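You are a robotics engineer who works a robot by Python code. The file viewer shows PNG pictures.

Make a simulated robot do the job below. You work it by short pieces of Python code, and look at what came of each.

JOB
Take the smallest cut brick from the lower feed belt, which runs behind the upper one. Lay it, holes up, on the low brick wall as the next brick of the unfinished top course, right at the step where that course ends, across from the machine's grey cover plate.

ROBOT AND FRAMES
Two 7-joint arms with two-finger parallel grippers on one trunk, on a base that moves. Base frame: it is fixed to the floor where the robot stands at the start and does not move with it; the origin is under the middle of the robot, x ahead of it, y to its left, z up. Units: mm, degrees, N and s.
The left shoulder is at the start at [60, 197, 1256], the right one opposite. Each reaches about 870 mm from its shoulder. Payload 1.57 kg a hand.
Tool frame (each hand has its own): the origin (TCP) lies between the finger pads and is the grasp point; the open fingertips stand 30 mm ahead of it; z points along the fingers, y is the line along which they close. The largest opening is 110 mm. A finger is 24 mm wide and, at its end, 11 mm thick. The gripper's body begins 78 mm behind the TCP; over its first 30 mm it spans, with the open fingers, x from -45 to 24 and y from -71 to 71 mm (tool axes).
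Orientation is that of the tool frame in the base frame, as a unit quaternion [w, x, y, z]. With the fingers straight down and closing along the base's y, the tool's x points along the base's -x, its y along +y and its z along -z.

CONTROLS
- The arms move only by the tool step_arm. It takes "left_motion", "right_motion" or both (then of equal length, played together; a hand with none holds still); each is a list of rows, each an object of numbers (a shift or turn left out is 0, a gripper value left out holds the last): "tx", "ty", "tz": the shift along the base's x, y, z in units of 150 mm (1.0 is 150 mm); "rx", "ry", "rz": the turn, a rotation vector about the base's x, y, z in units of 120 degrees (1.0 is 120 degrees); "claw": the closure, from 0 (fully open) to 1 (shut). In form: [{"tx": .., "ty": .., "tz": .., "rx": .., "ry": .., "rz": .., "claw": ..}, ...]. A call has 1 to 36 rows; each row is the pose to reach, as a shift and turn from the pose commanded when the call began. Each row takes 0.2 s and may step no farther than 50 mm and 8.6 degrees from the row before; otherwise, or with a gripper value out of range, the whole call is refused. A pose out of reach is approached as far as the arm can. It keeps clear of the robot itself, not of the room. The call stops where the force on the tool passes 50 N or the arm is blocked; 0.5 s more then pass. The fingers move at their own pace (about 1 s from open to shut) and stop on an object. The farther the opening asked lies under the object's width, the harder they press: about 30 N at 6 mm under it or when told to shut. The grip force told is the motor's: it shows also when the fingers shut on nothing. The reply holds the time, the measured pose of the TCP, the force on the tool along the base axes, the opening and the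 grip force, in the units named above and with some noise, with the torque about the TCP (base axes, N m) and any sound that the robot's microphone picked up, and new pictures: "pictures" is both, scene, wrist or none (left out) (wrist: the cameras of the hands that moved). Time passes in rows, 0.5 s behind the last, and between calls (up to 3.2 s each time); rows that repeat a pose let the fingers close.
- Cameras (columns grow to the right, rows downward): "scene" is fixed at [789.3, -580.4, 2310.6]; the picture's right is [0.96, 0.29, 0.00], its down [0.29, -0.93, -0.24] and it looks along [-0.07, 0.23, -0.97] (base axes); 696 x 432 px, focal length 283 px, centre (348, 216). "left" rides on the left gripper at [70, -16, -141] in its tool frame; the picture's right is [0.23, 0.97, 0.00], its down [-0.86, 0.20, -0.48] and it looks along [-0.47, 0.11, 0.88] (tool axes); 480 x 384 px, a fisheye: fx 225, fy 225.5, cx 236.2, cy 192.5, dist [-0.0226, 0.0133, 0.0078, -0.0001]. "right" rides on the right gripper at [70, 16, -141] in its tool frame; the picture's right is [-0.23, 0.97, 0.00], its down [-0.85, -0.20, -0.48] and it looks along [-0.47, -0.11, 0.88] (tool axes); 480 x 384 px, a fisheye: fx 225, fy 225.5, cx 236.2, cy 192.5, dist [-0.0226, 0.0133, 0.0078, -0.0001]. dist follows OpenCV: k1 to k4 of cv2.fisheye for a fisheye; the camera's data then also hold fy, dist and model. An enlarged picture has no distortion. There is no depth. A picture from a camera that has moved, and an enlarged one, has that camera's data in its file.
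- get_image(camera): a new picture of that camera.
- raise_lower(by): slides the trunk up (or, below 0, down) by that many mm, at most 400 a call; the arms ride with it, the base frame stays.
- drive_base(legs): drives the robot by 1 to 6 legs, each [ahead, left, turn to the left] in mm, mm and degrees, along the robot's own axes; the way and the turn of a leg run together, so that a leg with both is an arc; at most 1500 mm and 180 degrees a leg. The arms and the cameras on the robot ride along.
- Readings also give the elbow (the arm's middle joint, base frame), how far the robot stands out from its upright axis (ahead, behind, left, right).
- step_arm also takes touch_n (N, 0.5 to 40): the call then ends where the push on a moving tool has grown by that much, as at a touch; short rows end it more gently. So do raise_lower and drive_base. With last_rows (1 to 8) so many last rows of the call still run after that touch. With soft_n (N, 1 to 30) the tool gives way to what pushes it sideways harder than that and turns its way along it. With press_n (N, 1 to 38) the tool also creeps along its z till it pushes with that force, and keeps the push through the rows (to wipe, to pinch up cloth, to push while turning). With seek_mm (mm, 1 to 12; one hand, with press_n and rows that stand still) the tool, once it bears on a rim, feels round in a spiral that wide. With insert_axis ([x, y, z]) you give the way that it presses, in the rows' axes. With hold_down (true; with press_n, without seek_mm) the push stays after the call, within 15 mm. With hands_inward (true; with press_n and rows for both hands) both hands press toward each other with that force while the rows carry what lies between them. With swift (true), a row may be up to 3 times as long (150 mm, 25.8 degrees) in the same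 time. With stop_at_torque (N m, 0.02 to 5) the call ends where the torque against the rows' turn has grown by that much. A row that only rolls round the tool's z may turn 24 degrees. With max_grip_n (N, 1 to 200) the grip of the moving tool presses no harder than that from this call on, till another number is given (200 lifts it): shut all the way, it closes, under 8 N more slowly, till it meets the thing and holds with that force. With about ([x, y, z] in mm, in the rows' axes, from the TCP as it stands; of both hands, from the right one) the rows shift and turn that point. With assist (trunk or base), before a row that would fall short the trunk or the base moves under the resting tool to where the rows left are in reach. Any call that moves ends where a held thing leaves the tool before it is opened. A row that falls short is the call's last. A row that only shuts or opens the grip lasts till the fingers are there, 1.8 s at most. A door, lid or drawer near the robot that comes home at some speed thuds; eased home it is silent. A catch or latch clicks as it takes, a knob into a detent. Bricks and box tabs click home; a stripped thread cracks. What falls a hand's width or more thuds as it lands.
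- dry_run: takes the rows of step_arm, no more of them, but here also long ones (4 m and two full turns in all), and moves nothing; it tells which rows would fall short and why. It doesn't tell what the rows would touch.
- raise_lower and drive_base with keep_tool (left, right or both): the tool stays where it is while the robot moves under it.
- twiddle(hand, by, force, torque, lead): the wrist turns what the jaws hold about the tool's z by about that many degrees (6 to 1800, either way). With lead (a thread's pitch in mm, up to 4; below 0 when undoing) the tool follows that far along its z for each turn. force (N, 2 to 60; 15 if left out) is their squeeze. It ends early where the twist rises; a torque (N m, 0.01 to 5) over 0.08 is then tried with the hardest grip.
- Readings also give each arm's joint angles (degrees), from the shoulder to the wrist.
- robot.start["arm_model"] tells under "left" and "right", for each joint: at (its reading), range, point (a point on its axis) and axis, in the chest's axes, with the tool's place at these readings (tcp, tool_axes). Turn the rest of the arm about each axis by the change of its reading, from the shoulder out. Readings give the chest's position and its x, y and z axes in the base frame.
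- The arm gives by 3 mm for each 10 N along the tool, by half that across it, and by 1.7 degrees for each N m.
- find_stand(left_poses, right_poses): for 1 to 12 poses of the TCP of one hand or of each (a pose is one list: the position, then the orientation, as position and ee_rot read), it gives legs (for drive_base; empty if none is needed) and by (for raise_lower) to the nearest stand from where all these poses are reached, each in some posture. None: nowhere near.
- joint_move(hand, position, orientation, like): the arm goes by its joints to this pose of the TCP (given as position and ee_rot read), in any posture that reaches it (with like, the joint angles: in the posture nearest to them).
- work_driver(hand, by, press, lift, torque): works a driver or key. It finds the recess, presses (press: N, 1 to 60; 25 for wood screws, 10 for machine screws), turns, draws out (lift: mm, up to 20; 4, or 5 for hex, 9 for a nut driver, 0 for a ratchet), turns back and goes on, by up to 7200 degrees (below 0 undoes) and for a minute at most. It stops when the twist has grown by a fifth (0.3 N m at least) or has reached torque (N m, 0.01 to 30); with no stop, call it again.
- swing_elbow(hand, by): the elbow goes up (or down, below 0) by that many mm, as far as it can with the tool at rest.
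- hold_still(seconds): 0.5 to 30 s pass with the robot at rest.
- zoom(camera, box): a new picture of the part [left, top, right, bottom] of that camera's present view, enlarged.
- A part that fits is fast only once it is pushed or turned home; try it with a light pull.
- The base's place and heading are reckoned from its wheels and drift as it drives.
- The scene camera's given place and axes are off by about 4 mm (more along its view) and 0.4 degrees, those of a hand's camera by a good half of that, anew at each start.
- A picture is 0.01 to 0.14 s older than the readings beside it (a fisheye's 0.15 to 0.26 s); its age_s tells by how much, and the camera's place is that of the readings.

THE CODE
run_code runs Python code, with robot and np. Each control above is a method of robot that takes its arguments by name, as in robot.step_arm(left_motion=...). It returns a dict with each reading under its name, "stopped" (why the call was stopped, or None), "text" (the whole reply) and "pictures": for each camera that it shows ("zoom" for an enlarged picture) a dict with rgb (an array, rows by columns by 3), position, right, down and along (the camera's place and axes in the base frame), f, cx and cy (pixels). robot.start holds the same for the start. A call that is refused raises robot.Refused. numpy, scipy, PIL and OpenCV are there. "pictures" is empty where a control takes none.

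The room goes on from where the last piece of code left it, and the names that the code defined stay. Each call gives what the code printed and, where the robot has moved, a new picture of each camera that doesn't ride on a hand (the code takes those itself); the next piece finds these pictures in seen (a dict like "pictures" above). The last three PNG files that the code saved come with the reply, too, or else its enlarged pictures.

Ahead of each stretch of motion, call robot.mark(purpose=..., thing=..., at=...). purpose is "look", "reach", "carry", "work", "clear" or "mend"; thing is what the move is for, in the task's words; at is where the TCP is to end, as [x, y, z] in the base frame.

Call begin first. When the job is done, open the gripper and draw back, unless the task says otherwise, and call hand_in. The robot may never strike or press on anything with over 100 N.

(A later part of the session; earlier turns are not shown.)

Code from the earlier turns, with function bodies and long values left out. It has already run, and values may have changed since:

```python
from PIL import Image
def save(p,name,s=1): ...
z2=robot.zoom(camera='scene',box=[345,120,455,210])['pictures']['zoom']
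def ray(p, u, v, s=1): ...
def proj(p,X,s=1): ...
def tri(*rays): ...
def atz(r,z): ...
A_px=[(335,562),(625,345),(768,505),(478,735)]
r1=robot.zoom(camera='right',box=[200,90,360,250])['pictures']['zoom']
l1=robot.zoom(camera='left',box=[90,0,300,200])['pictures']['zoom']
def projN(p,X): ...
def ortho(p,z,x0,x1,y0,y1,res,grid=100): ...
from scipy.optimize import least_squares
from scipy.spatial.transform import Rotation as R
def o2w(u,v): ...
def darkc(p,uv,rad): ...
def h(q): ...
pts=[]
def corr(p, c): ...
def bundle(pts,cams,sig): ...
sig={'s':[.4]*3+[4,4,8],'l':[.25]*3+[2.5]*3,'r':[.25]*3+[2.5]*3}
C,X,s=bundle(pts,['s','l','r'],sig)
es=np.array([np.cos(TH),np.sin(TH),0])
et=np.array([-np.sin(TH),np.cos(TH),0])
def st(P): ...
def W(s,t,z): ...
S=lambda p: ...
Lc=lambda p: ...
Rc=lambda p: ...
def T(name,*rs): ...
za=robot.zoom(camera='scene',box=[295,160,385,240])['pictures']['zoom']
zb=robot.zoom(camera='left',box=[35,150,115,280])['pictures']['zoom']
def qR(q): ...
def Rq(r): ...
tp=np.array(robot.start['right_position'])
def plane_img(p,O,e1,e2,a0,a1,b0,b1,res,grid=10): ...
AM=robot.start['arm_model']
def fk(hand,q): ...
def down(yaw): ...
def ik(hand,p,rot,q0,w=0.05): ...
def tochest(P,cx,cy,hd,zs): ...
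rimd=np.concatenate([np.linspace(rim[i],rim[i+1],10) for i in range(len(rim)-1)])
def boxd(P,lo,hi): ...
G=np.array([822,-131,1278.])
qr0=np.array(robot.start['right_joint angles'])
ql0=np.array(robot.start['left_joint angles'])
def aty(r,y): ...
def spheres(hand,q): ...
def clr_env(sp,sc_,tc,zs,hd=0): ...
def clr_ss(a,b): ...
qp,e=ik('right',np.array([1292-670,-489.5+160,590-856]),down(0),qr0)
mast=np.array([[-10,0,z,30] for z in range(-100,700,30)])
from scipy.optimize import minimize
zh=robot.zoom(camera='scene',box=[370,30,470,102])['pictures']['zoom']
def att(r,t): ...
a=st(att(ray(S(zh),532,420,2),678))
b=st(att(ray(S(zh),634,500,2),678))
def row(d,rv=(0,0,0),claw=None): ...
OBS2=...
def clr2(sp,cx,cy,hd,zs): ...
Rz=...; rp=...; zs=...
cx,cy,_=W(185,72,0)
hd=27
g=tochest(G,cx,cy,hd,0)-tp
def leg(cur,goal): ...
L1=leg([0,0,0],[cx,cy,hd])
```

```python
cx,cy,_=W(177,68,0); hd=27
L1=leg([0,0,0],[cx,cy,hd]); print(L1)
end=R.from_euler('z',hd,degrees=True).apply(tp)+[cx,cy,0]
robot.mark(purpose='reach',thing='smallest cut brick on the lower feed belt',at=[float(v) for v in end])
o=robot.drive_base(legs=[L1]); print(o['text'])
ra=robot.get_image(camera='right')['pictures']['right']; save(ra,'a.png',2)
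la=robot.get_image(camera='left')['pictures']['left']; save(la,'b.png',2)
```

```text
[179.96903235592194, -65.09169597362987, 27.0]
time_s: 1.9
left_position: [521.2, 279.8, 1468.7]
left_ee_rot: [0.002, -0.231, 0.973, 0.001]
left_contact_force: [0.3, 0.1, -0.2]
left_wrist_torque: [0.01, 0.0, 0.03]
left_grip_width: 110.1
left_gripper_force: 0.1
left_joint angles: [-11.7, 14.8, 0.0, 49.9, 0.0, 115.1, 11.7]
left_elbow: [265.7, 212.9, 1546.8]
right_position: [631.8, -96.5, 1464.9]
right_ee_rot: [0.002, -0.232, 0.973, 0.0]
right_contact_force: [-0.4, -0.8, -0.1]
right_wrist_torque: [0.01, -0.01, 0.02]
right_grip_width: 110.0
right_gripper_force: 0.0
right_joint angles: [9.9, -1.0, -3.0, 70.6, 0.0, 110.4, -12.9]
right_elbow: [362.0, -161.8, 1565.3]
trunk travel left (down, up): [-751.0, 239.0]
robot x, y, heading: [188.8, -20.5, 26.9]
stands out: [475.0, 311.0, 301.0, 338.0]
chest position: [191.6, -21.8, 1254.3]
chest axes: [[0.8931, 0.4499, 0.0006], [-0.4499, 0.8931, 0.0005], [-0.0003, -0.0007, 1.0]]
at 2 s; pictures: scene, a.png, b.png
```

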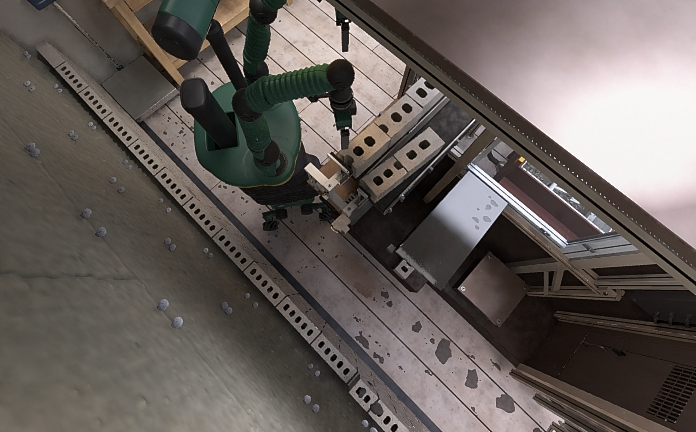

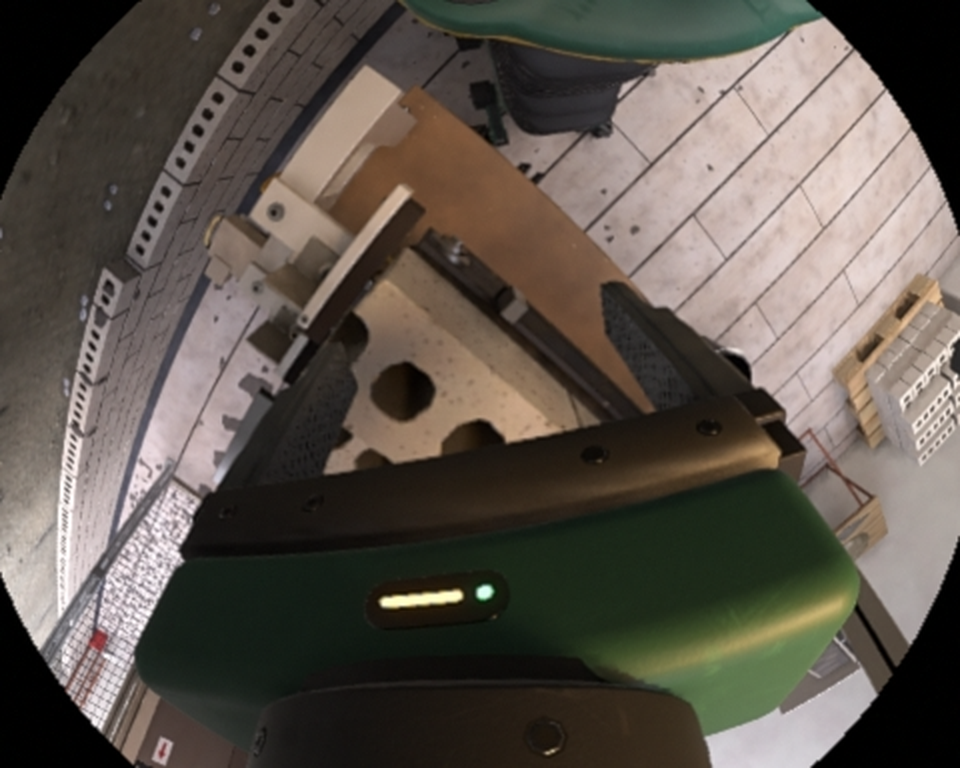

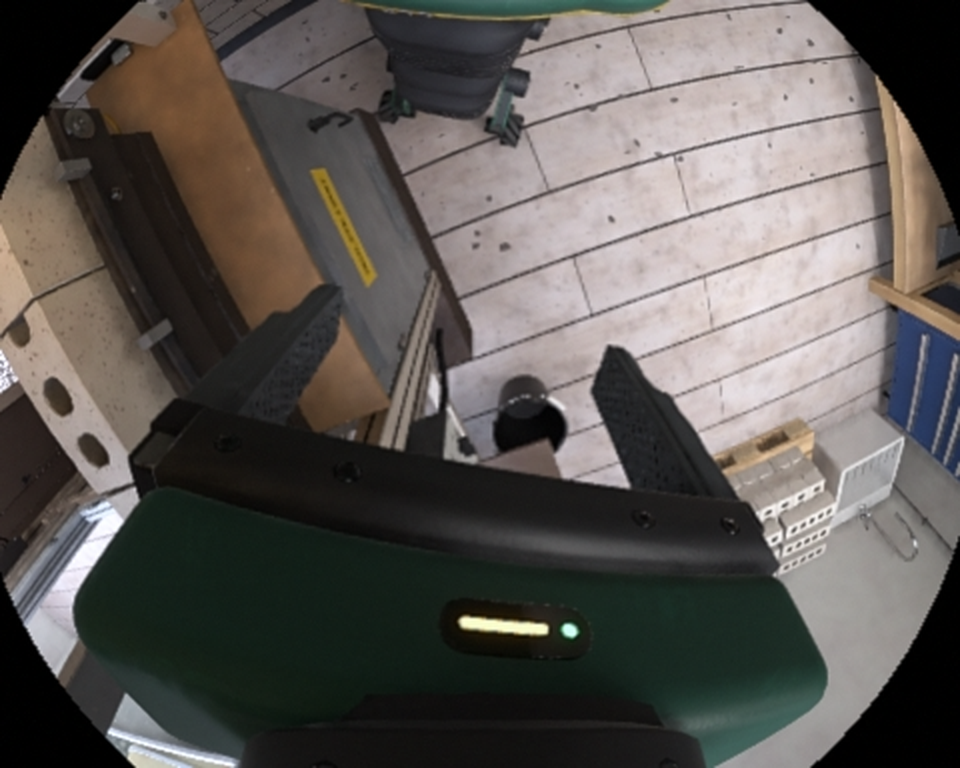

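```python
ra1=robot.zoom(camera='right',box=[85,25,290,240])['pictures']['zoom']; save(ra1,'a.png',2)
for nm,p in (('r',ra),('l',la)):
    print(nm,[proj(p,W(800,t,1260),2).round(0).tolist() for t in (600,800,1000,1200)])
lb=robot.zoom(camera='left',box=[20,230,150,384])['pictures']['zoom']; save(lb,'b.png',2)
rb=robot.zoom(camera='right',box=[380,260,460,370])['pictures']['zoom']; save(rb,'c.png',2)
for P in X[19:22]: print(proj(Rc(ra1),P,2))
print(proj(Rc(ra1),[682.3,-189.6,1347.8],2))
```

```text
r [[603.0, 580.0], [675.0, 618.0], [722.0, 642.0], [755.0, 658.0]]
l [[174.0, 495.0], [264.0, 591.0], [339.0, 654.0], [396.0, 696.0]]
[407.7 505.9]
[612.7 274.5]
[540.3 200.8]
[480.4 697.2]
at 2 s; pictures: a.png, b.png, c.png
```

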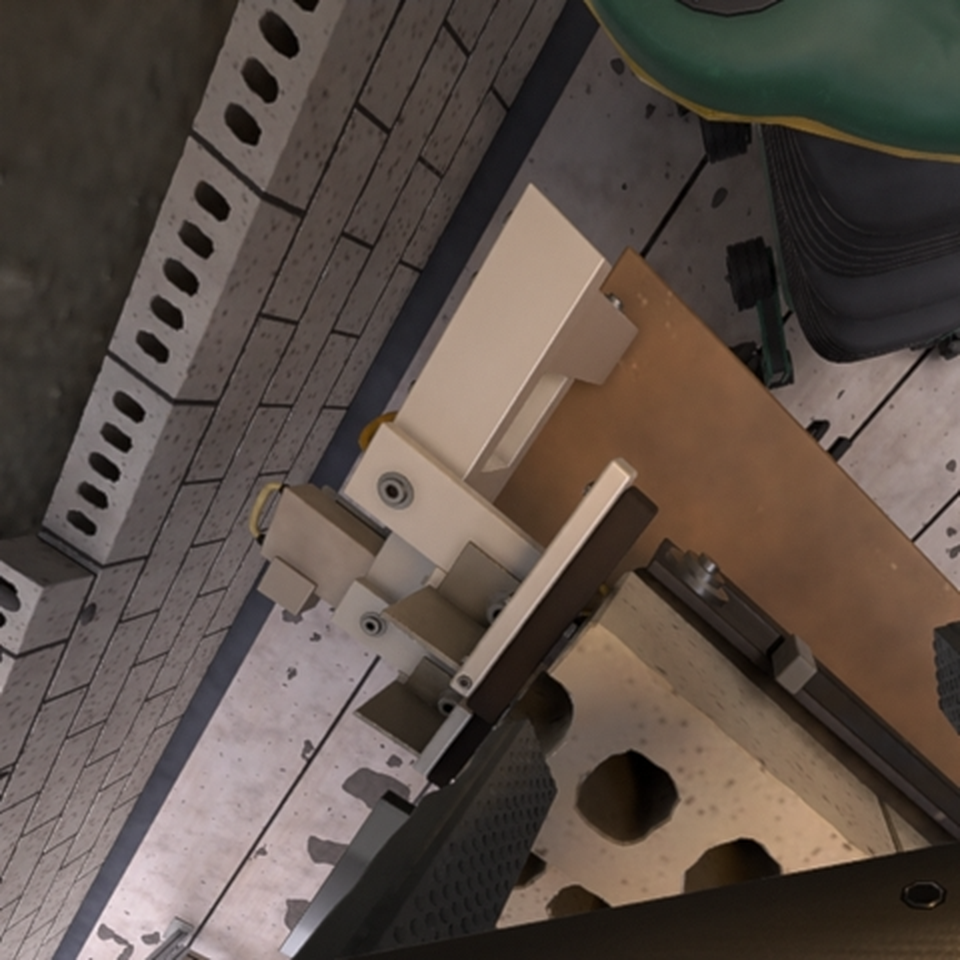

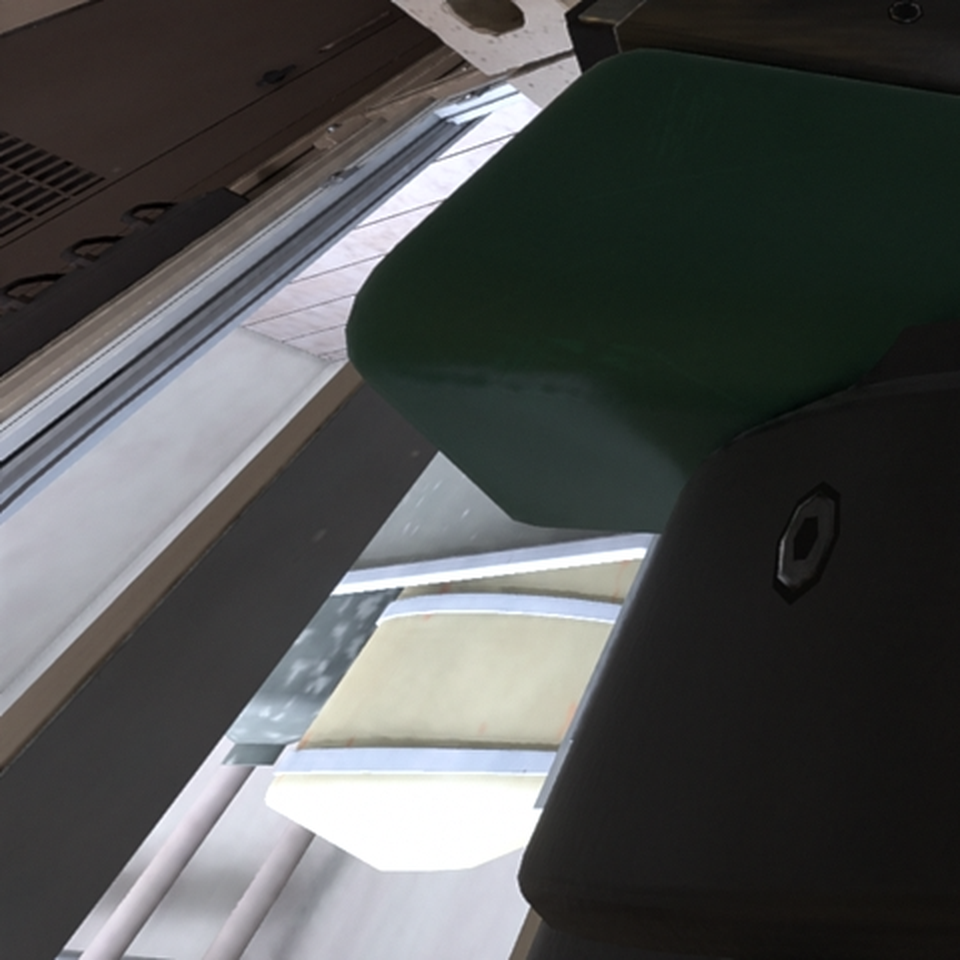

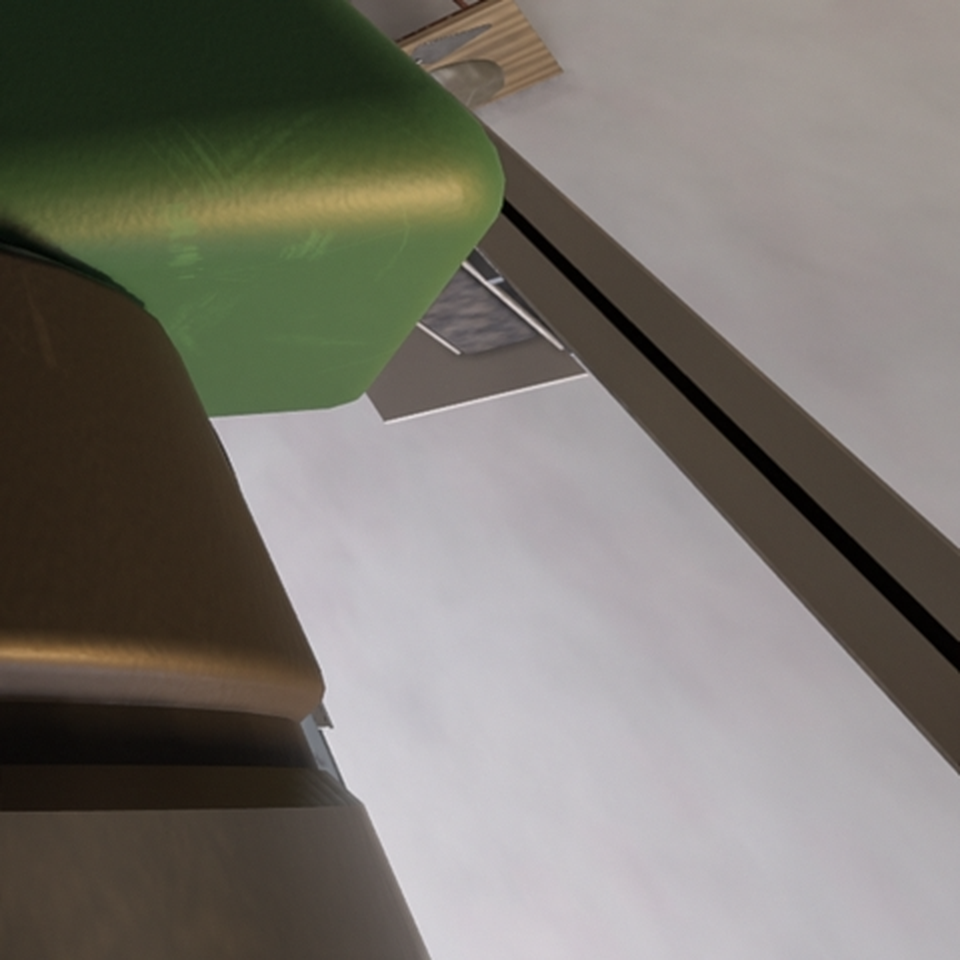

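```python
# general bundle: obs=(cam,pic,uv,stand,view)
PT={}
for i,(f,ob) in enumerate(pts): PT['p%d'%i]=[f,[(k,p,uv,0,None) for k,p,uv in ob]]
def add(name,cam,p,uv,stand=0,view=None,s=2,floor=False):
    PT.setdefault(name,[floor,[]])[1].append((cam,p,(np.array(uv,float)+0.5)/s-0.5,stand,view))
def moved(p,D,V=None):
    q=dict(p)
    if V is not None: q=corr(q,V)
    Rz=R.from_euler('z',D[2],degrees=True).as_matrix(); c=np.array([D[3],D[4],0]) if len(D)>3 else np.zeros(3)
    q['position']=Rz@(q['position']-c)+c+[D[0],D[1],0]
    for k in ('right','down','along'): q[k]=Rz@q[k]
    return q
ST={1:(188.8,-20.5)}
def bundle2(verbose=True):
    names=[n for n in PT if len(PT[n][1])>1]
    views=sorted({o[4] for n in names for o in PT[n][1] if o[4] is not None}); stands=sorted(ST)
    n0=18+3*len(stands)+6*len(views)
    X0=[tri(*[ray(corr(o[1],C[o[0]]),*o[2]) for o in PT[n][1]])[0] for n in names]
    groups={}
    for i,n in enumerate(names):
        for o in PT[n][1]: groups.setdefault(id(o[1]),[o,[],[]]); g=groups[id(o[1])]; g[1].append(i); g[2].append(o[2])
    def unpack(x):
        Cc={k:x[6*i:6*i+6] for i,k in enumerate('slr')}
        D={k:np.r_[x[18+3*i:21+3*i],ST[k]] for i,k in enumerate(stands)}; D[0]=np.zeros(5)
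        b=18+3*len(stands); V={k:x[b+6*i:b+6*i+6] for i,k in enumerate(views)}; V[None]=None
        return Cc,D,V,x[n0:].reshape(-1,3)
    fl_=[i for i,n in enumerate(names) if PT[n][0]]
    def res(x):
        Cc,D,V,Xs=unpack(x); out=[Cc[k]/np.array(sig[k]) for k in 'slr']+[D[k][:3]/[20,20,2] for k in stands]+[V[k]/[.1,.1,.1,.8,.8,.8] for k in views]+[Xs[fl_,2]/2]
        for o,ii,uv in groups.values():
            p=moved(corr(o[1],Cc[o[0]]),D[o[3]],V[o[4]]); out.append(((np.stack(projN(p,Xs[ii]),1)-np.array(uv))/0.7).ravel())
        return np.concatenate(out)
    x0=np.r_[C['s'],C['l'],C['r'],np.zeros(n0-18),np.ravel(X0)]
    s=least_squares(res,x0,x_scale='jac'); s=least_squares(res,s.x,loss='soft_l1',x_scale='jac')
    Cc,D,V,Xs=unpack(s.x)
    if verbose:
        print('rms',np.sqrt((s.fun**2).mean()).round(2),'max',np.abs(s.fun).max().round(1))
        for d in (Cc,D,V): print({k:np.round(v,2).tolist() for k,v in d.items() if v is not None})
    return Cc,D,V,dict(zip(names,Xs))
for n,uv in [('p19',(395,490)),('p20',(606,261)),('p21',(531,183)),('stopscrew',(464,682)),('plate',(629,249)),('bolt2',(372,624)),('p14',(82,521)),('p15',(129,407)),('p13',(108,353)),('p9',(43,586)),('Uh',(627,797)),('Uc',(600,624)),('sens',(297,615)),('sens0',(285,486))]:
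    add(n,'r',ra1,uv,1,'ra')
add('stopscrew','s',za,(777,124)); add('stopscrew','l',zb,(427,597))
add('plate','r',r1,(419,446)); add('plate','l',l1,(284,674)); add('plate','s',za,(338,233))
add('bolt2','s',za,(794,526)); add('Uh','s',z2,(297,298)); add('Uc','s',z2,(116,305)); add('sens','s',za,(753,787)); add('sens0','s',za,(603,693))
C,D,V,XX=bundle2()
for n in ['p9','p10','p14','p15','p19','stopscrew','bolt2','Uh','Uc','sens','sens0']: print(n,XX[n],st(XX[n]))
```

```text
rms 1.87 max 25.9
{'s': [-0.12, 0.71, -0.01, 1.51, -1.11, -0.03], 'l': [0.06, 0.06, 0.22, 0.09, -1.65, 0.08], 'r': [0.12, 0.16, 0.07, -0.22, 1.14, -0.18]}
{1: [2.82, 0.93, 0.7, 188.8, -20.5], 0: [0.0, 0.0, 0.0, 0.0, 0.0]}
{'ra': [0.12, 0.02, 0.01, 0.0, 0.14, -0.27]}
p9 [ 1016.9 -1025.5   598.2] [1374.8 -442.4  598.2]
p10 [  978.9 -1106.8   596. ] [1378.4 -532.1  596. ]
p14 [  942.6 -1038.3   496.2] [1314.7 -488.1  496.2]
p15 [ 758.6 -942.2  497.4] [1107.1 -487.3  497.4]
p19 [ 626.3 -240.9 1291.6] [ 667.    74.3 1291.6]
stopscrew [ 681.8 -189.  1347.3] [ 692.3  145.9 1347.3]
bolt2 [ 719.3 -286.  1211.9] [ 770.2   77.1 1211.9]
Uh [ 699.7 -115.3 1379.1] [ 674.2  219.7 1379.1]
Uc [ 635.8 -136.6 1376.9] [ 627.3  171.3 1376.9]
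sens [ 730.1 -370.9 1133.8] [ 818.9    6.8 1133.8]
sens0 [ 665.3 -358.3 1163.7] [ 755.6  -12.  1163.7]
at 2 s; pictures: none, as the robot has not moved
```

```python
def report(th=2.5):
    for n in XX:
        for o in PT[n][1]:
            e=proj(moved(corr(o[1],C[o[0]]),D[o[3]],V[o[4]]),XX[n])-o[2]
            if np.abs(e).max()>th: print('  off',n,o[0],o[4],e)
report()
del PT['sens'],PT['sens0']
C,D,V,XX=bundle2(); report()
def w2o(P,k):
    d=D[k]; c=np.array([d[3],d[4],0]); return R.from_euler('z',-d[2],degrees=True).apply(np.array(P)-c-[d[0],d[1],0])+c
PA=np.array([atz(ray(S(z2),*q,2),1298) for q in A_px]); d=PA[1]-PA[0]+PA[2]-PA[3]; yawA=np.degrees(np.arctan2(d[1],d[0])); d/=np.linalg.norm(d)
Gw=PA.mean(0)+6*d; Go=w2o(Gw,1); yawo=yawA-D[1][2]; print(Gw,st(Gw),Go,yawo)
def path(way,n,ease=True):
    # way: list of 6-vectors (shift mm, rotvec deg) from 0; Bezier through the control points
    Pn=np.array([np.zeros(len(way[0]))]+[np.array(w,float) for w in way]); from math import comb
    m=len(Pn)-1; u=np.linspace(0,1,400); B=sum(comb(m,i)*(u**i*(1-u)**(m-i))[:,None]*Pn[i] for i in range(m+1))
    dl=np.maximum(np.linalg.norm(np.diff(B[:,:3],axis=0),axis=1)/50,np.linalg.norm(np.diff(B[:,3:6],axis=0),axis=1)/8.6)+1e-9; Ls=np.r_[0,np.cumsum(dl)]
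    k=np.arange(1,n+1)/n; k=0.75*(0.5-0.5*np.cos(np.pi*k))+0.25*k if ease else k
    return np.stack([np.interp(k*Ls[-1],Ls,B[:,j]) for j in range(B.shape[1])],1)
cur=np.array(o['right_position']); rv=np.degrees((down(yawo)*qR(o['right_ee_rot']).inv()).as_rotvec()); rv[:2]=0
dd=np.r_[Go[:2],1420]-cur
pp=path([np.r_[dd[:2]*0.85,0,rv*0.9],np.r_[dd,rv]],8)
rows=[row(p[:3],p[3:],claw=1-99/110) for p in pp]
print(robot.dry_run(right_motion=rows)['text'])
robot.mark(purpose='reach',thing='smallest cut brick on the lower feed belt',at=[float(Go[0]),float(Go[1]),1420.])
o=robot.step_arm(right_motion=rows); print(o['text'])
rc=robot.get_image(camera='right')['pictures']['right']; save(rc,'a.png',2)
rc1=robot.zoom(camera='right',box=[160,50,350,240])['pictures']['zoom']; save(rc1,'b.png',2)
```

```text
off sens r ra [ -0.2 -18.1]
rms 0.43 max 1.9
{'s': [-0.12, 0.71, -0.01, 1.52, -1.14, 0.12], 'l': [0.06, 0.06, 0.22, 0.09, -1.63, 0.1], 'r': [0.12, 0.16, 0.07, -0.23, 1.14, -0.21]}
{1: [2.81, 0.9, 0.71, 188.8, -20.5], 0: [0.0, 0.0, 0.0, 0.0, 0.0]}
{'ra': [0.12, 0.02, 0.01, 0.0, 0.15, -0.27]}
[ 821.9 -138.2 1298. ] [ 793.3  255.6 1298. ] [ 817.6 -146.9 1298. ] 55.05827526339535
right hand would fall short: row 5, 6, 7, 8 (row 5: joint 6 at its end (1 is at the shoulder); short by 24.0 mm and 3.0 degrees; the last pose is in reach with the trunk moved by 100.0 mm; with assist the robot looks for a place from which the rows are in reach)
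time_s: 4.1
left_position: [524.7, 280.9, 1467.0]
left_ee_rot: [-0.001, -0.231, 0.973, 0.0]
left_contact_force: [0.3, 0.6, 0.1]
left_wrist_torque: [0.01, 0.02, -0.01]
left_grip_width: 110.1
left_gripper_force: 0.0
left_joint angles: [-11.7, 14.9, 0.0, 49.9, 0.0, 115.1, 11.7]
left_elbow: [267.1, 211.8, 1548.7]
right_position: [742.4, -122.0, 1454.3]
right_ee_rot: [0.001, -0.375, 0.927, 0.001]
right_contact_force: [0.8, 0.4, -0.6]
right_wrist_torque: [0.0, -0.04, 0.01]
right_grip_width: 98.8
right_gripper_force: 0.1
right_joint angles: [20.2, 20.9, -0.4, 43.5, 0.3, 115.3, -37.8]
right_elbow: [476.1, -151.8, 1533.2]
right hand out of reach, approached as far as the arm can: row 5 (row 5: joint 6 at its end (1 is at the shoulder); short by 24.0 mm and 3.0 degrees)
right joints allow a turn about the tool's z of: [210.0, -140.0]
trunk travel left (down, up): [-751.0, 239.0]
robot x, y, heading: [188.4, -20.6, 26.9]
stands out: [493.0, 310.0, 302.0, 407.0]
chest position: [192.6, -20.5, 1254.9]
chest axes: [[0.8934, 0.4492, -0.0017], [-0.4492, 0.8934, 0.0006], [0.0018, 0.0002, 1.0]]
at 4 s; pictures: scene, a.png, b.png
```

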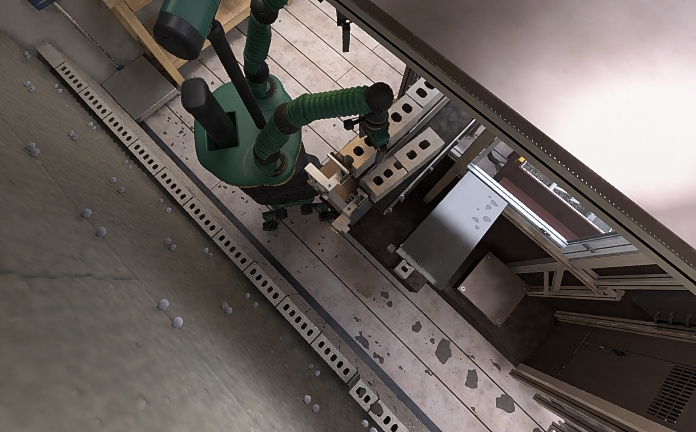

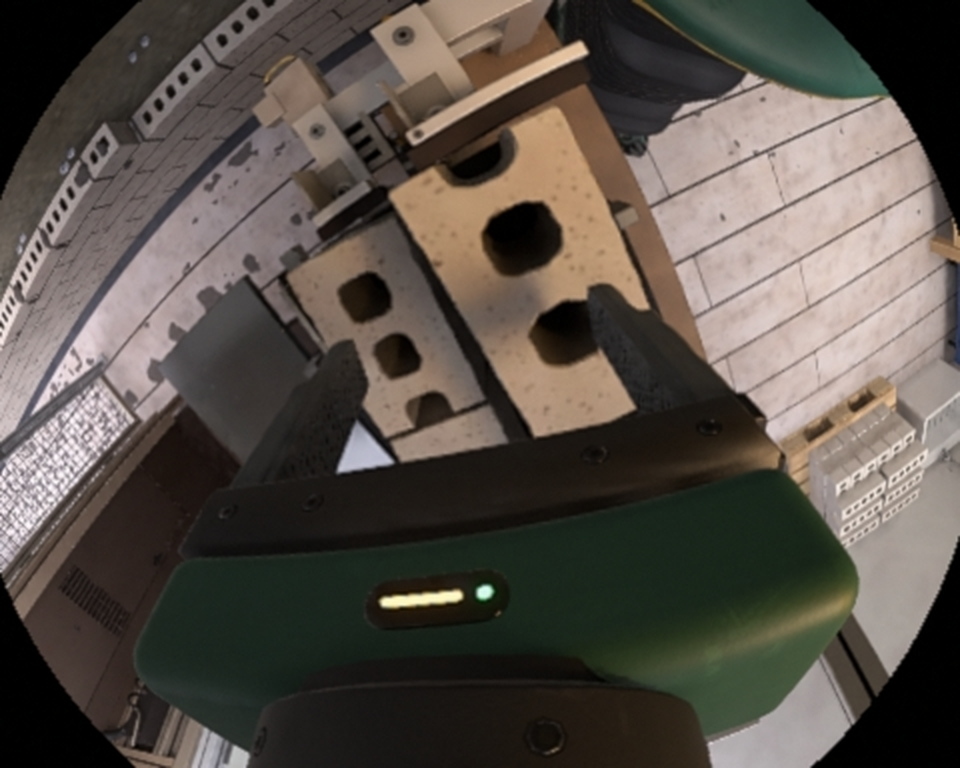

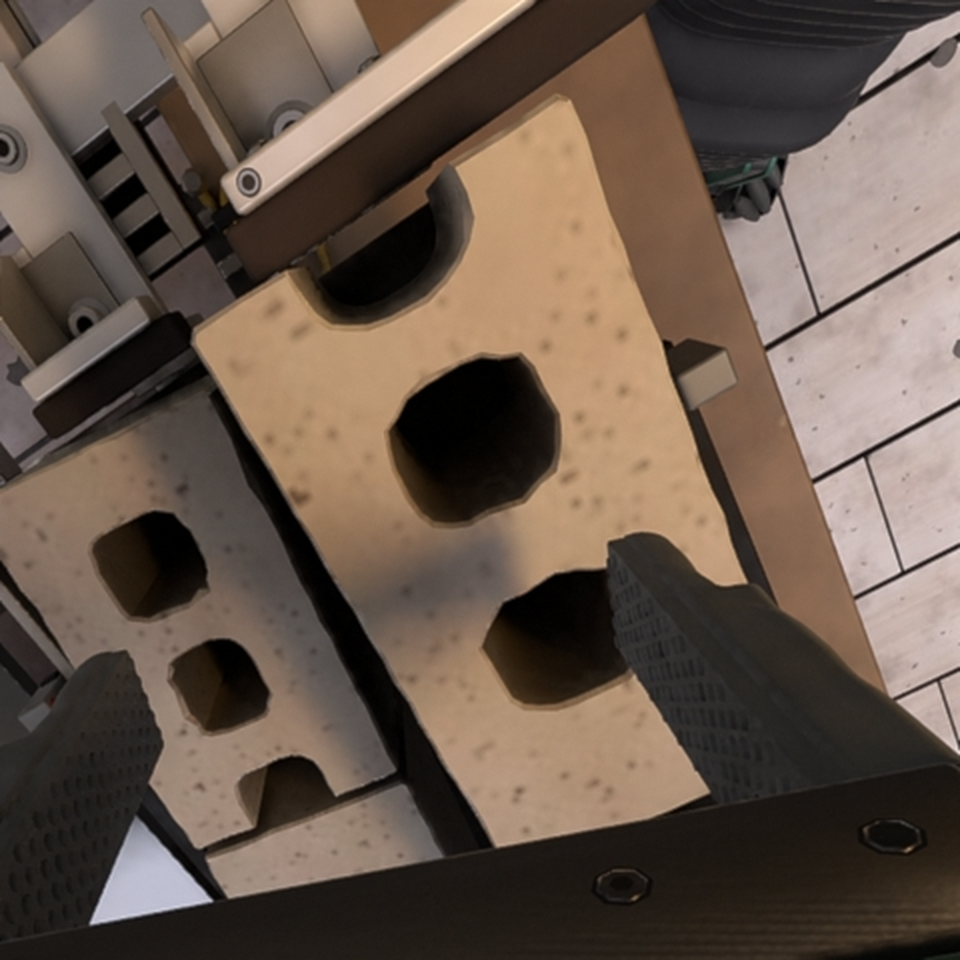

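```python
for n,uv in [('stopscrew',(248,181)),('bolt2',(2,148)),('Uh',(474,440)),('Uc',(566,99)),('Ah1',(150,565)),('Ah2',(219,685)),('A0',(210,392)),('A1',(391,771)),('A2',(198,848)),('An1',(334,795)),('An2',(254,827)),('Uc3',(193,338)),('Uc1',(708,792))]:
    add(n,'r',rc1,uv,1,'rc')
for n,uv in [('Ah1',(486,583)),('Ah2',(584,510)),('A0',(337,562)),('A1',(625,345)),('A2',(768,505)),('An1',(665,390)),('An2',(727,455)),('Uc3',(281,470)),('Uc1',(444,27))]: add(n,'s',z2,uv)
add('p19','r',rc,(403,36),1,'rc'); add('p14','r',rc,(145,119),1,'rc'); add('p15','r',rc,(194,63),1,'rc')
C,D,V,XX=bundle2(); report()
for n in ['Ah1','Ah2','A0','A1','A2','An1','An2','Uc','Uc3','Uc1','stopscrew']: print(n,XX[n],st(XX[n]))
cur=np.array(o['right_position']); R0=qR(o['right_ee_rot'])
def rel(P,rot): return np.r_[np.array(P)-cur,np.degrees((rot*R0.inv()).as_rotvec())]
for tilt in (0,3,5,8):
    Rt_=R.from_euler('y',-tilt,degrees=True)*down(yawo)
    w=[rel([Go[0]-30,Go[1]+8,1432],Rt_),rel([Go[0],Go[1],1415],Rt_),rel([Go[0],Go[1],1370],down(yawo))]
    print(tilt,robot.dry_run(right_motion=[row(p[:3],p[3:]) for p in w])['text'])
```

```text
rms 1.91 max 29.0
{'s': [-0.08, 0.78, -0.07, 2.71, -1.22, 0.08], 'l': [-0.04, 0.08, 0.16, 1.91, -1.22, 0.84], 'r': [-0.01, 0.28, 0.03, 0.39, 0.73, -0.94]}
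{1: [2.59, 2.6, 0.5, 188.8, -20.5], 0: [0.0, 0.0, 0.0, 0.0, 0.0]}
{'ra': [0.02, -0.0, -0.07, 0.31, 1.94, 0.26], 'rc': [0.02, 0.09, 0.09, -0.04, -0.89, -0.91]}
  off Uc1 s None [-0.  20.3]
Ah1 [ 800.6 -169.7 1300. ] [ 788.9  217.8 1300. ]
Ah2 [ 829.4 -128.6 1299.8] [ 795.5  267.6 1299.8]
A0 [ 740.9 -177.3 1295.5] [ 739.4  183.6 1295.5]
A1 [ 826.8  -55.2 1301.3] [ 759.5  331.5 1301.3]
A2 [ 899.8 -103.2 1298.5] [ 846.3  322.5 1298.5]
An1 [ 847.5  -68.9 1301.3] [ 784.1  328.8 1301.3]
An2 [ 878.5  -88.1 1299.5] [ 820.5  326.  1299.5]
Uc [ 637.2 -135.  1376.8] [ 627.8  173.4 1376.8]
Uc3 [ 716.6 -180.1 1376.6] [ 719.1  169.9 1376.6]
Uc1 [ 731.7  -36.1 1431.1] [ 666.2  304.7 1431.1]
stopscrew [ 683.6 -187.3 1346.8] [ 693.1  148.3 1346.8]
0 right hand would fall short: row 2 (row 2: joint 6 at its end (1 is at the shoulder); short by 37.0 mm and 1.0 degrees; another posture of the arm reaches the last pose; with assist the robot looks for a place from which the rows are in reach)
3 every row is in reach
5 every row is in reach
8 every row is in reach
at 4 s; pictures: scene
```

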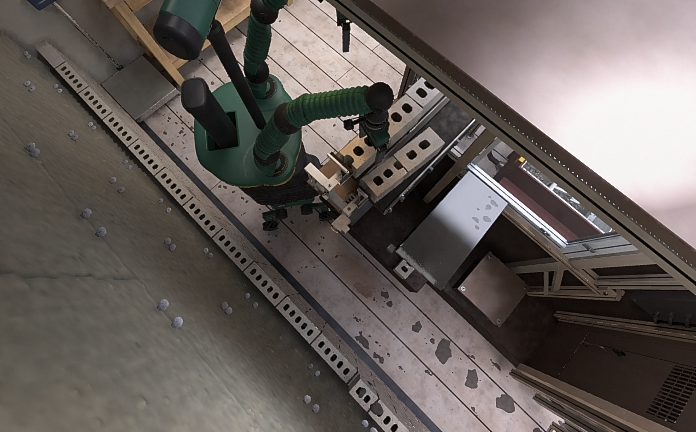

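```python
del PT['Uc1']; C,D,V,XX=bundle2(False)
PA=np.array([atz(ray(S(z2),*q,2),1299.5) for q in A_px]); d=PA[1]-PA[0]+PA[2]-PA[3]; yawA=np.degrees(np.arctan2(d[1],d[0])); d/=np.linalg.norm(d)
Gw=PA.mean(0)+8*d; Go=w2o(Gw,1); yawo=yawA-D[1][2]; print(Go,yawo)
def tl(t,yaw): return R.from_euler('y',-t,degrees=True)*down(yaw)
g=Go*[1,1,0]
way=[(cur+[16,-5,-3],tl(1.5,47)),(cur+[45,-15,-12],tl(3.5,51.5)),(g-2*es+[0,0,1426],tl(4,54.5)),(g+5*es+[0,0,1402],tl(3,yawo)),(g+4*es+[0,0,1375],tl(1,yawo)),(g+3*es+[0,0,1357],tl(0,yawo)),(g+2.5*es+[0,0,1350],tl(0,yawo))]
rows=[row(p[:3],p[3:]) for p in [rel(*w) for w in way]]
t=robot.dry_run(right_motion=rows)['text']; print(t)
if t.startswith('every'):
    robot.mark(purpose='reach',thing='smallest cut brick on the lower feed belt',at=[float(v) for v in way[-1][0]])
    o=robot.step_arm(right_motion=rows); print(way[-1][0]); print(o['text'])
    rd=robot.get_image(camera='right')['pictures']['right']; save(rd,'a.png',2)
    rd1=robot.zoom(camera='right',box=[150,40,350,240])['pictures']['zoom']; save(rd1,'b.png',2)
    sd=robot.zoom(camera='scene',box=[345,120,455,210])['pictures']['zoom']; save(sd,'c.png',2)
```

```text
[ 821.4 -143.4 1299.5] 55.33013638496274
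every row is in reach
[ 823.6 -144.5 1350. ]
time_s: 6.0
left_position: [524.9, 280.4, 1467.1]
left_ee_rot: [-0.001, -0.231, 0.973, 0.001]
left_contact_force: [0.2, 0.3, 0.0]
left_wrist_torque: [-0.03, 0.01, -0.02]
left_grip_width: 110.1
left_gripper_force: 0.0
left_joint angles: [-11.7, 14.8, 0.0, 49.9, 0.0, 115.1, 11.7]
left_elbow: [267.6, 210.4, 1547.6]
right_position: [822.7, -145.9, 1350.0]
right_ee_rot: [0.002, -0.464, 0.886, -0.002]
right_contact_force: [-0.1, -0.7, -0.1]
right_wrist_torque: [0.03, 0.02, 0.0]
right_grip_width: 98.8
right_gripper_force: 0.1
right_joint angles: [24.3, 30.5, 0.6, 49.5, -0.5, 99.6, -52.3]
right_elbow: [521.3, -162.4, 1506.2]
right joints allow a turn about the tool's z of: [240.0, -130.0]
trunk travel left (down, up): [-751.0, 239.0]
robot x, y, heading: [188.4, -20.6, 26.9]
stands out: [556.0, 310.0, 301.0, 461.0]
chest position: [193.0, -20.7, 1254.9]
chest axes: [[0.8934, 0.4492, -0.0018], [-0.4492, 0.8934, 0.001], [0.0021, -0.0001, 1.0]]
at 6 s; pictures: scene, a.png, b.png, c.png
```

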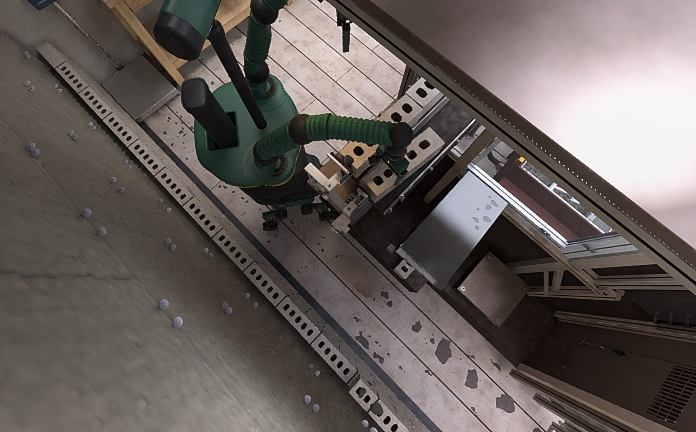

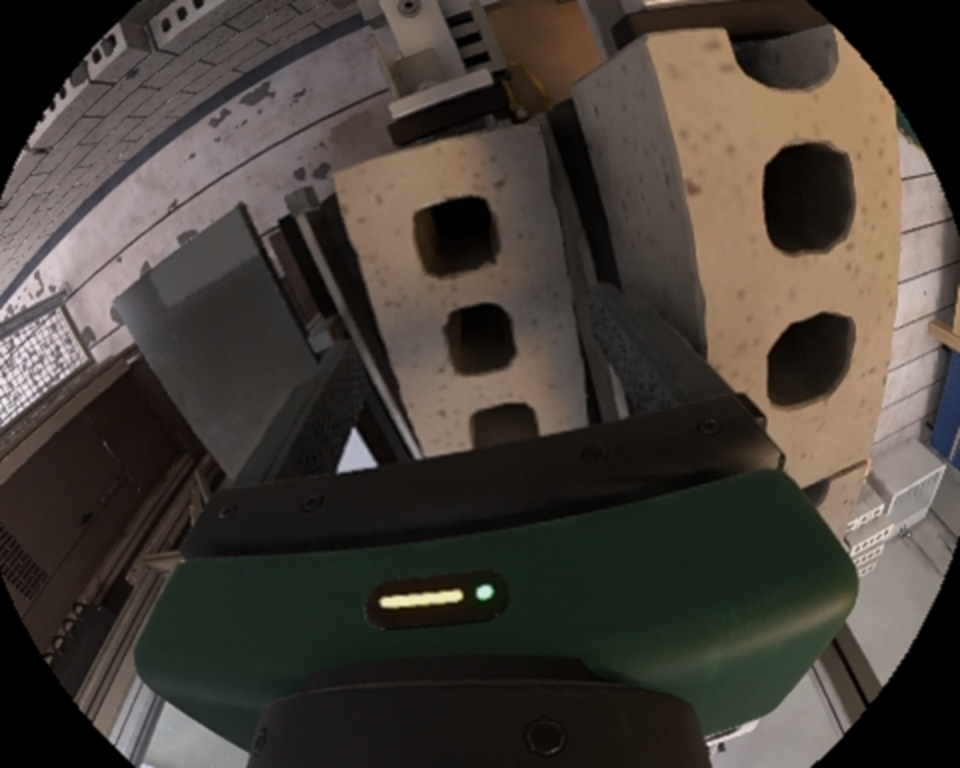

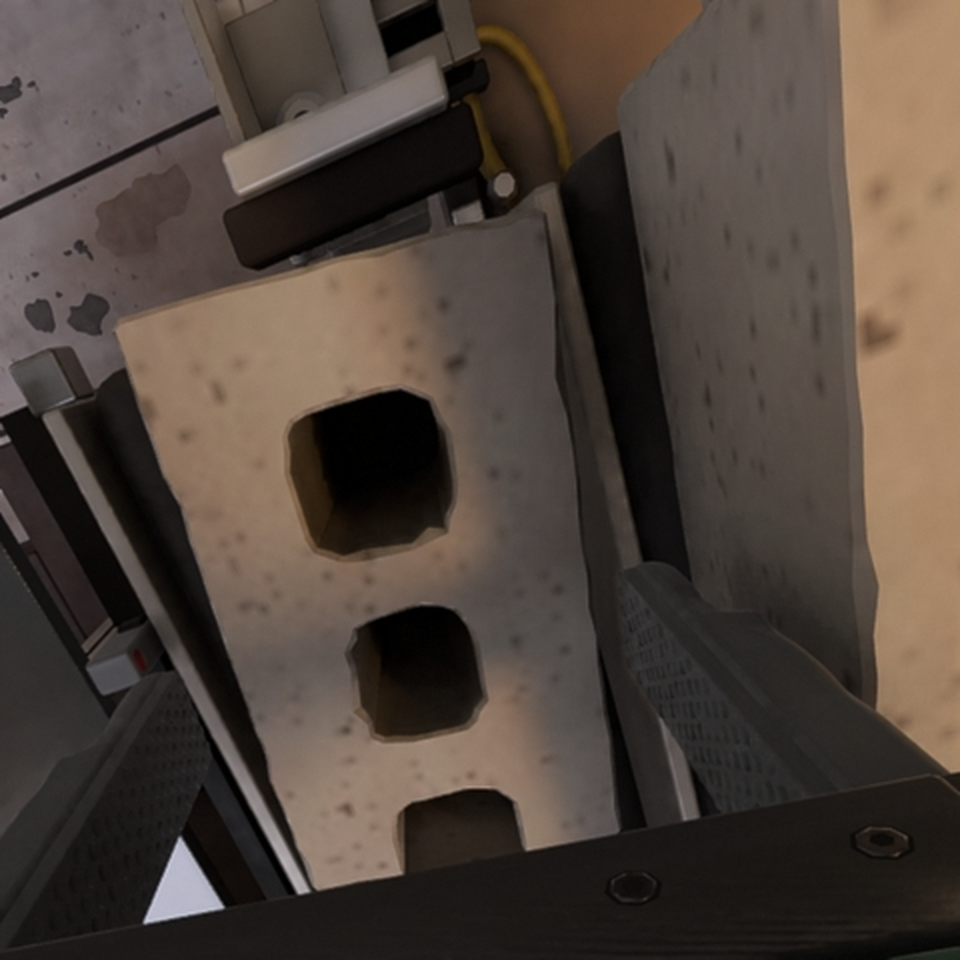

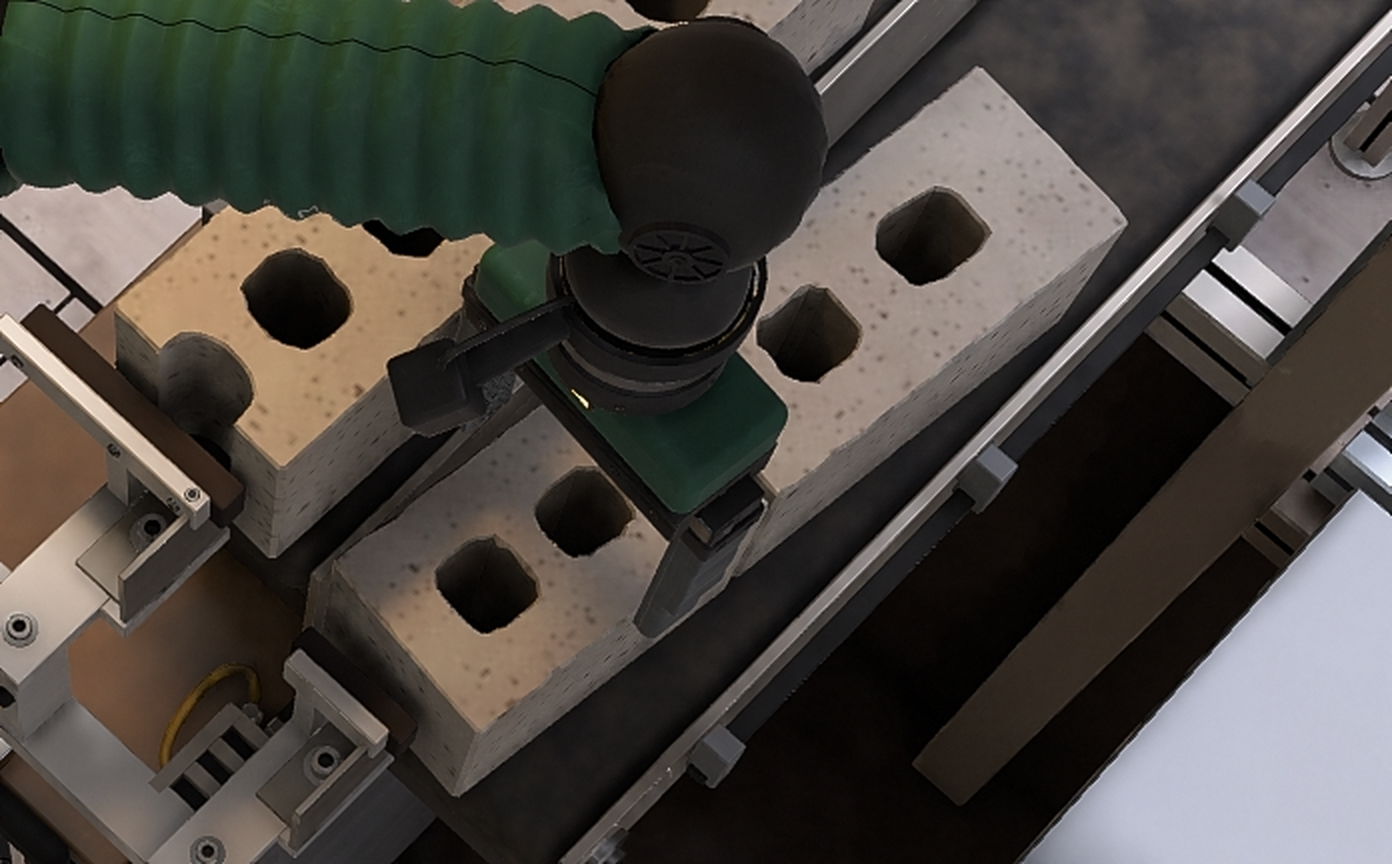

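```python
for n,uv in [('Ah1',(370,473)),('Ah2',(417,671)),('A0',(543,215)),('A3',(116,326)),('rail',(555,184)),('Ub',(618,101)),('spot',(455,361)),('Uspot',(877,330)),('stop2',(224,155))]: add(n,'r',rd1,uv,1,'rd')
add('bolt2','r',rd,(408,7),1,'rd'); add('Uh','r',rd,(809,198),1,'rd'); add('Uc3','r',rd,(645,37),1,'rd')
for n,uv in [('A3',(478,734)),('rail',(312,572)),('Ub',(274,557)),('spot',(412,567)),('Uspot',(356,385))]: add(n,'s',z2,uv)
add('spot','r',rc1,(183,487),1,'rc'); add('Uspot','r',rc1,(299,496),1,'rc'); add('stop2','s',za,(984,406))
C,D,V,XX=bundle2(); report(1.8)
for n in ['Ah1','Ah2','A0','A1','A2','A3','spot','rail','Ub','Uc3','Uspot','stop2']: print(n,XX[n],st(XX[n]))
tp=np.array(o['right_position']); Rt=qR(o['right_ee_rot']).as_matrix()
O=np.array(rd1['position'])-Rt@np.array([70,16,-141]); print(O,tp)
rd2=robot.zoom(camera='right',box=[250,100,350,220])['pictures']['zoom']
Image.fromarray((255*(rd2['rgb']/255.)**0.6).astype(np.uint8)).resize((960,960),Image.LANCZOS).save('a.png')
Image.fromarray(plane_img(Rc(rd1),O+(O[2]-1299)*Rt[:,2],Rt[:,1],-Rt[:,0],-80,90,-100,75,0.17)).save('b.png')
Image.fromarray(plane_img(Rc(rd1),O+12*Rt[:,0],Rt[:,1],Rt[:,2],-80,90,-60,50,0.17)).save('c.png')
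```

```text
rms 0.6 max 3.1
{'s': [-0.09, 0.75, -0.07, 4.59, -0.13, -3.15], 'l': [-0.02, 0.03, 0.12, 2.58, -0.71, 1.46], 'r': [-0.04, 0.24, 0.02, 0.51, 1.12, -1.26]}
{1: [3.24, 2.98, 0.5, 188.8, -20.5], 0: [0.0, 0.0, 0.0, 0.0, 0.0]}
{'ra': [0.03, -0.01, -0.08, 0.26, 1.89, 0.44], 'rc': [0.0, 0.06, 0.09, -0.56, -1.17, -0.23], 'rd': [-0.0, 0.03, 0.01, 0.63, 0.22, -0.79]}
  off Uc3 s None [ 0.7 -2.1]
Ah1 [ 802.4 -169.9 1299.2] [ 790.6  218.5 1299.2]
Ah2 [ 830.8 -128.8 1299.1] [ 796.9  268.  1299.1]
A0 [ 742.2 -177.2 1295.6] [ 740.5  184.2 1295.6]
A1 [ 828.8  -54.9 1300.5] [ 761.1  332.7 1300.5]
A2 [ 902.  -103.  1297.7] [ 848.2  323.6 1297.7]
A3 [ 817.2 -229.6 1295. ] [ 831.2  172.2 1295. ]
spot [ 772.9 -171.7 1298.2] [ 765.2  203.3 1298.2]
rail [ 734.  -178.5 1280.1] [ 733.8  179.3 1280.1]
Ub [ 717.8 -179.7 1287.6] [ 720.   170.8 1287.6]
Uc3 [ 717.4 -180.  1379. ] [ 719.7  170.4 1379. ]
Uspot [ 735.6 -142.4 1380. ] [ 718.6  212.1 1380. ]
stop2 [ 778.5 -236.8 1266.4] [ 800.1  148.  1266.4]
[ 822.7 -147.4 1349.7] [ 822.7 -145.9 1350. ]
at 6 s; pictures: a.png, b.png, c.png
```

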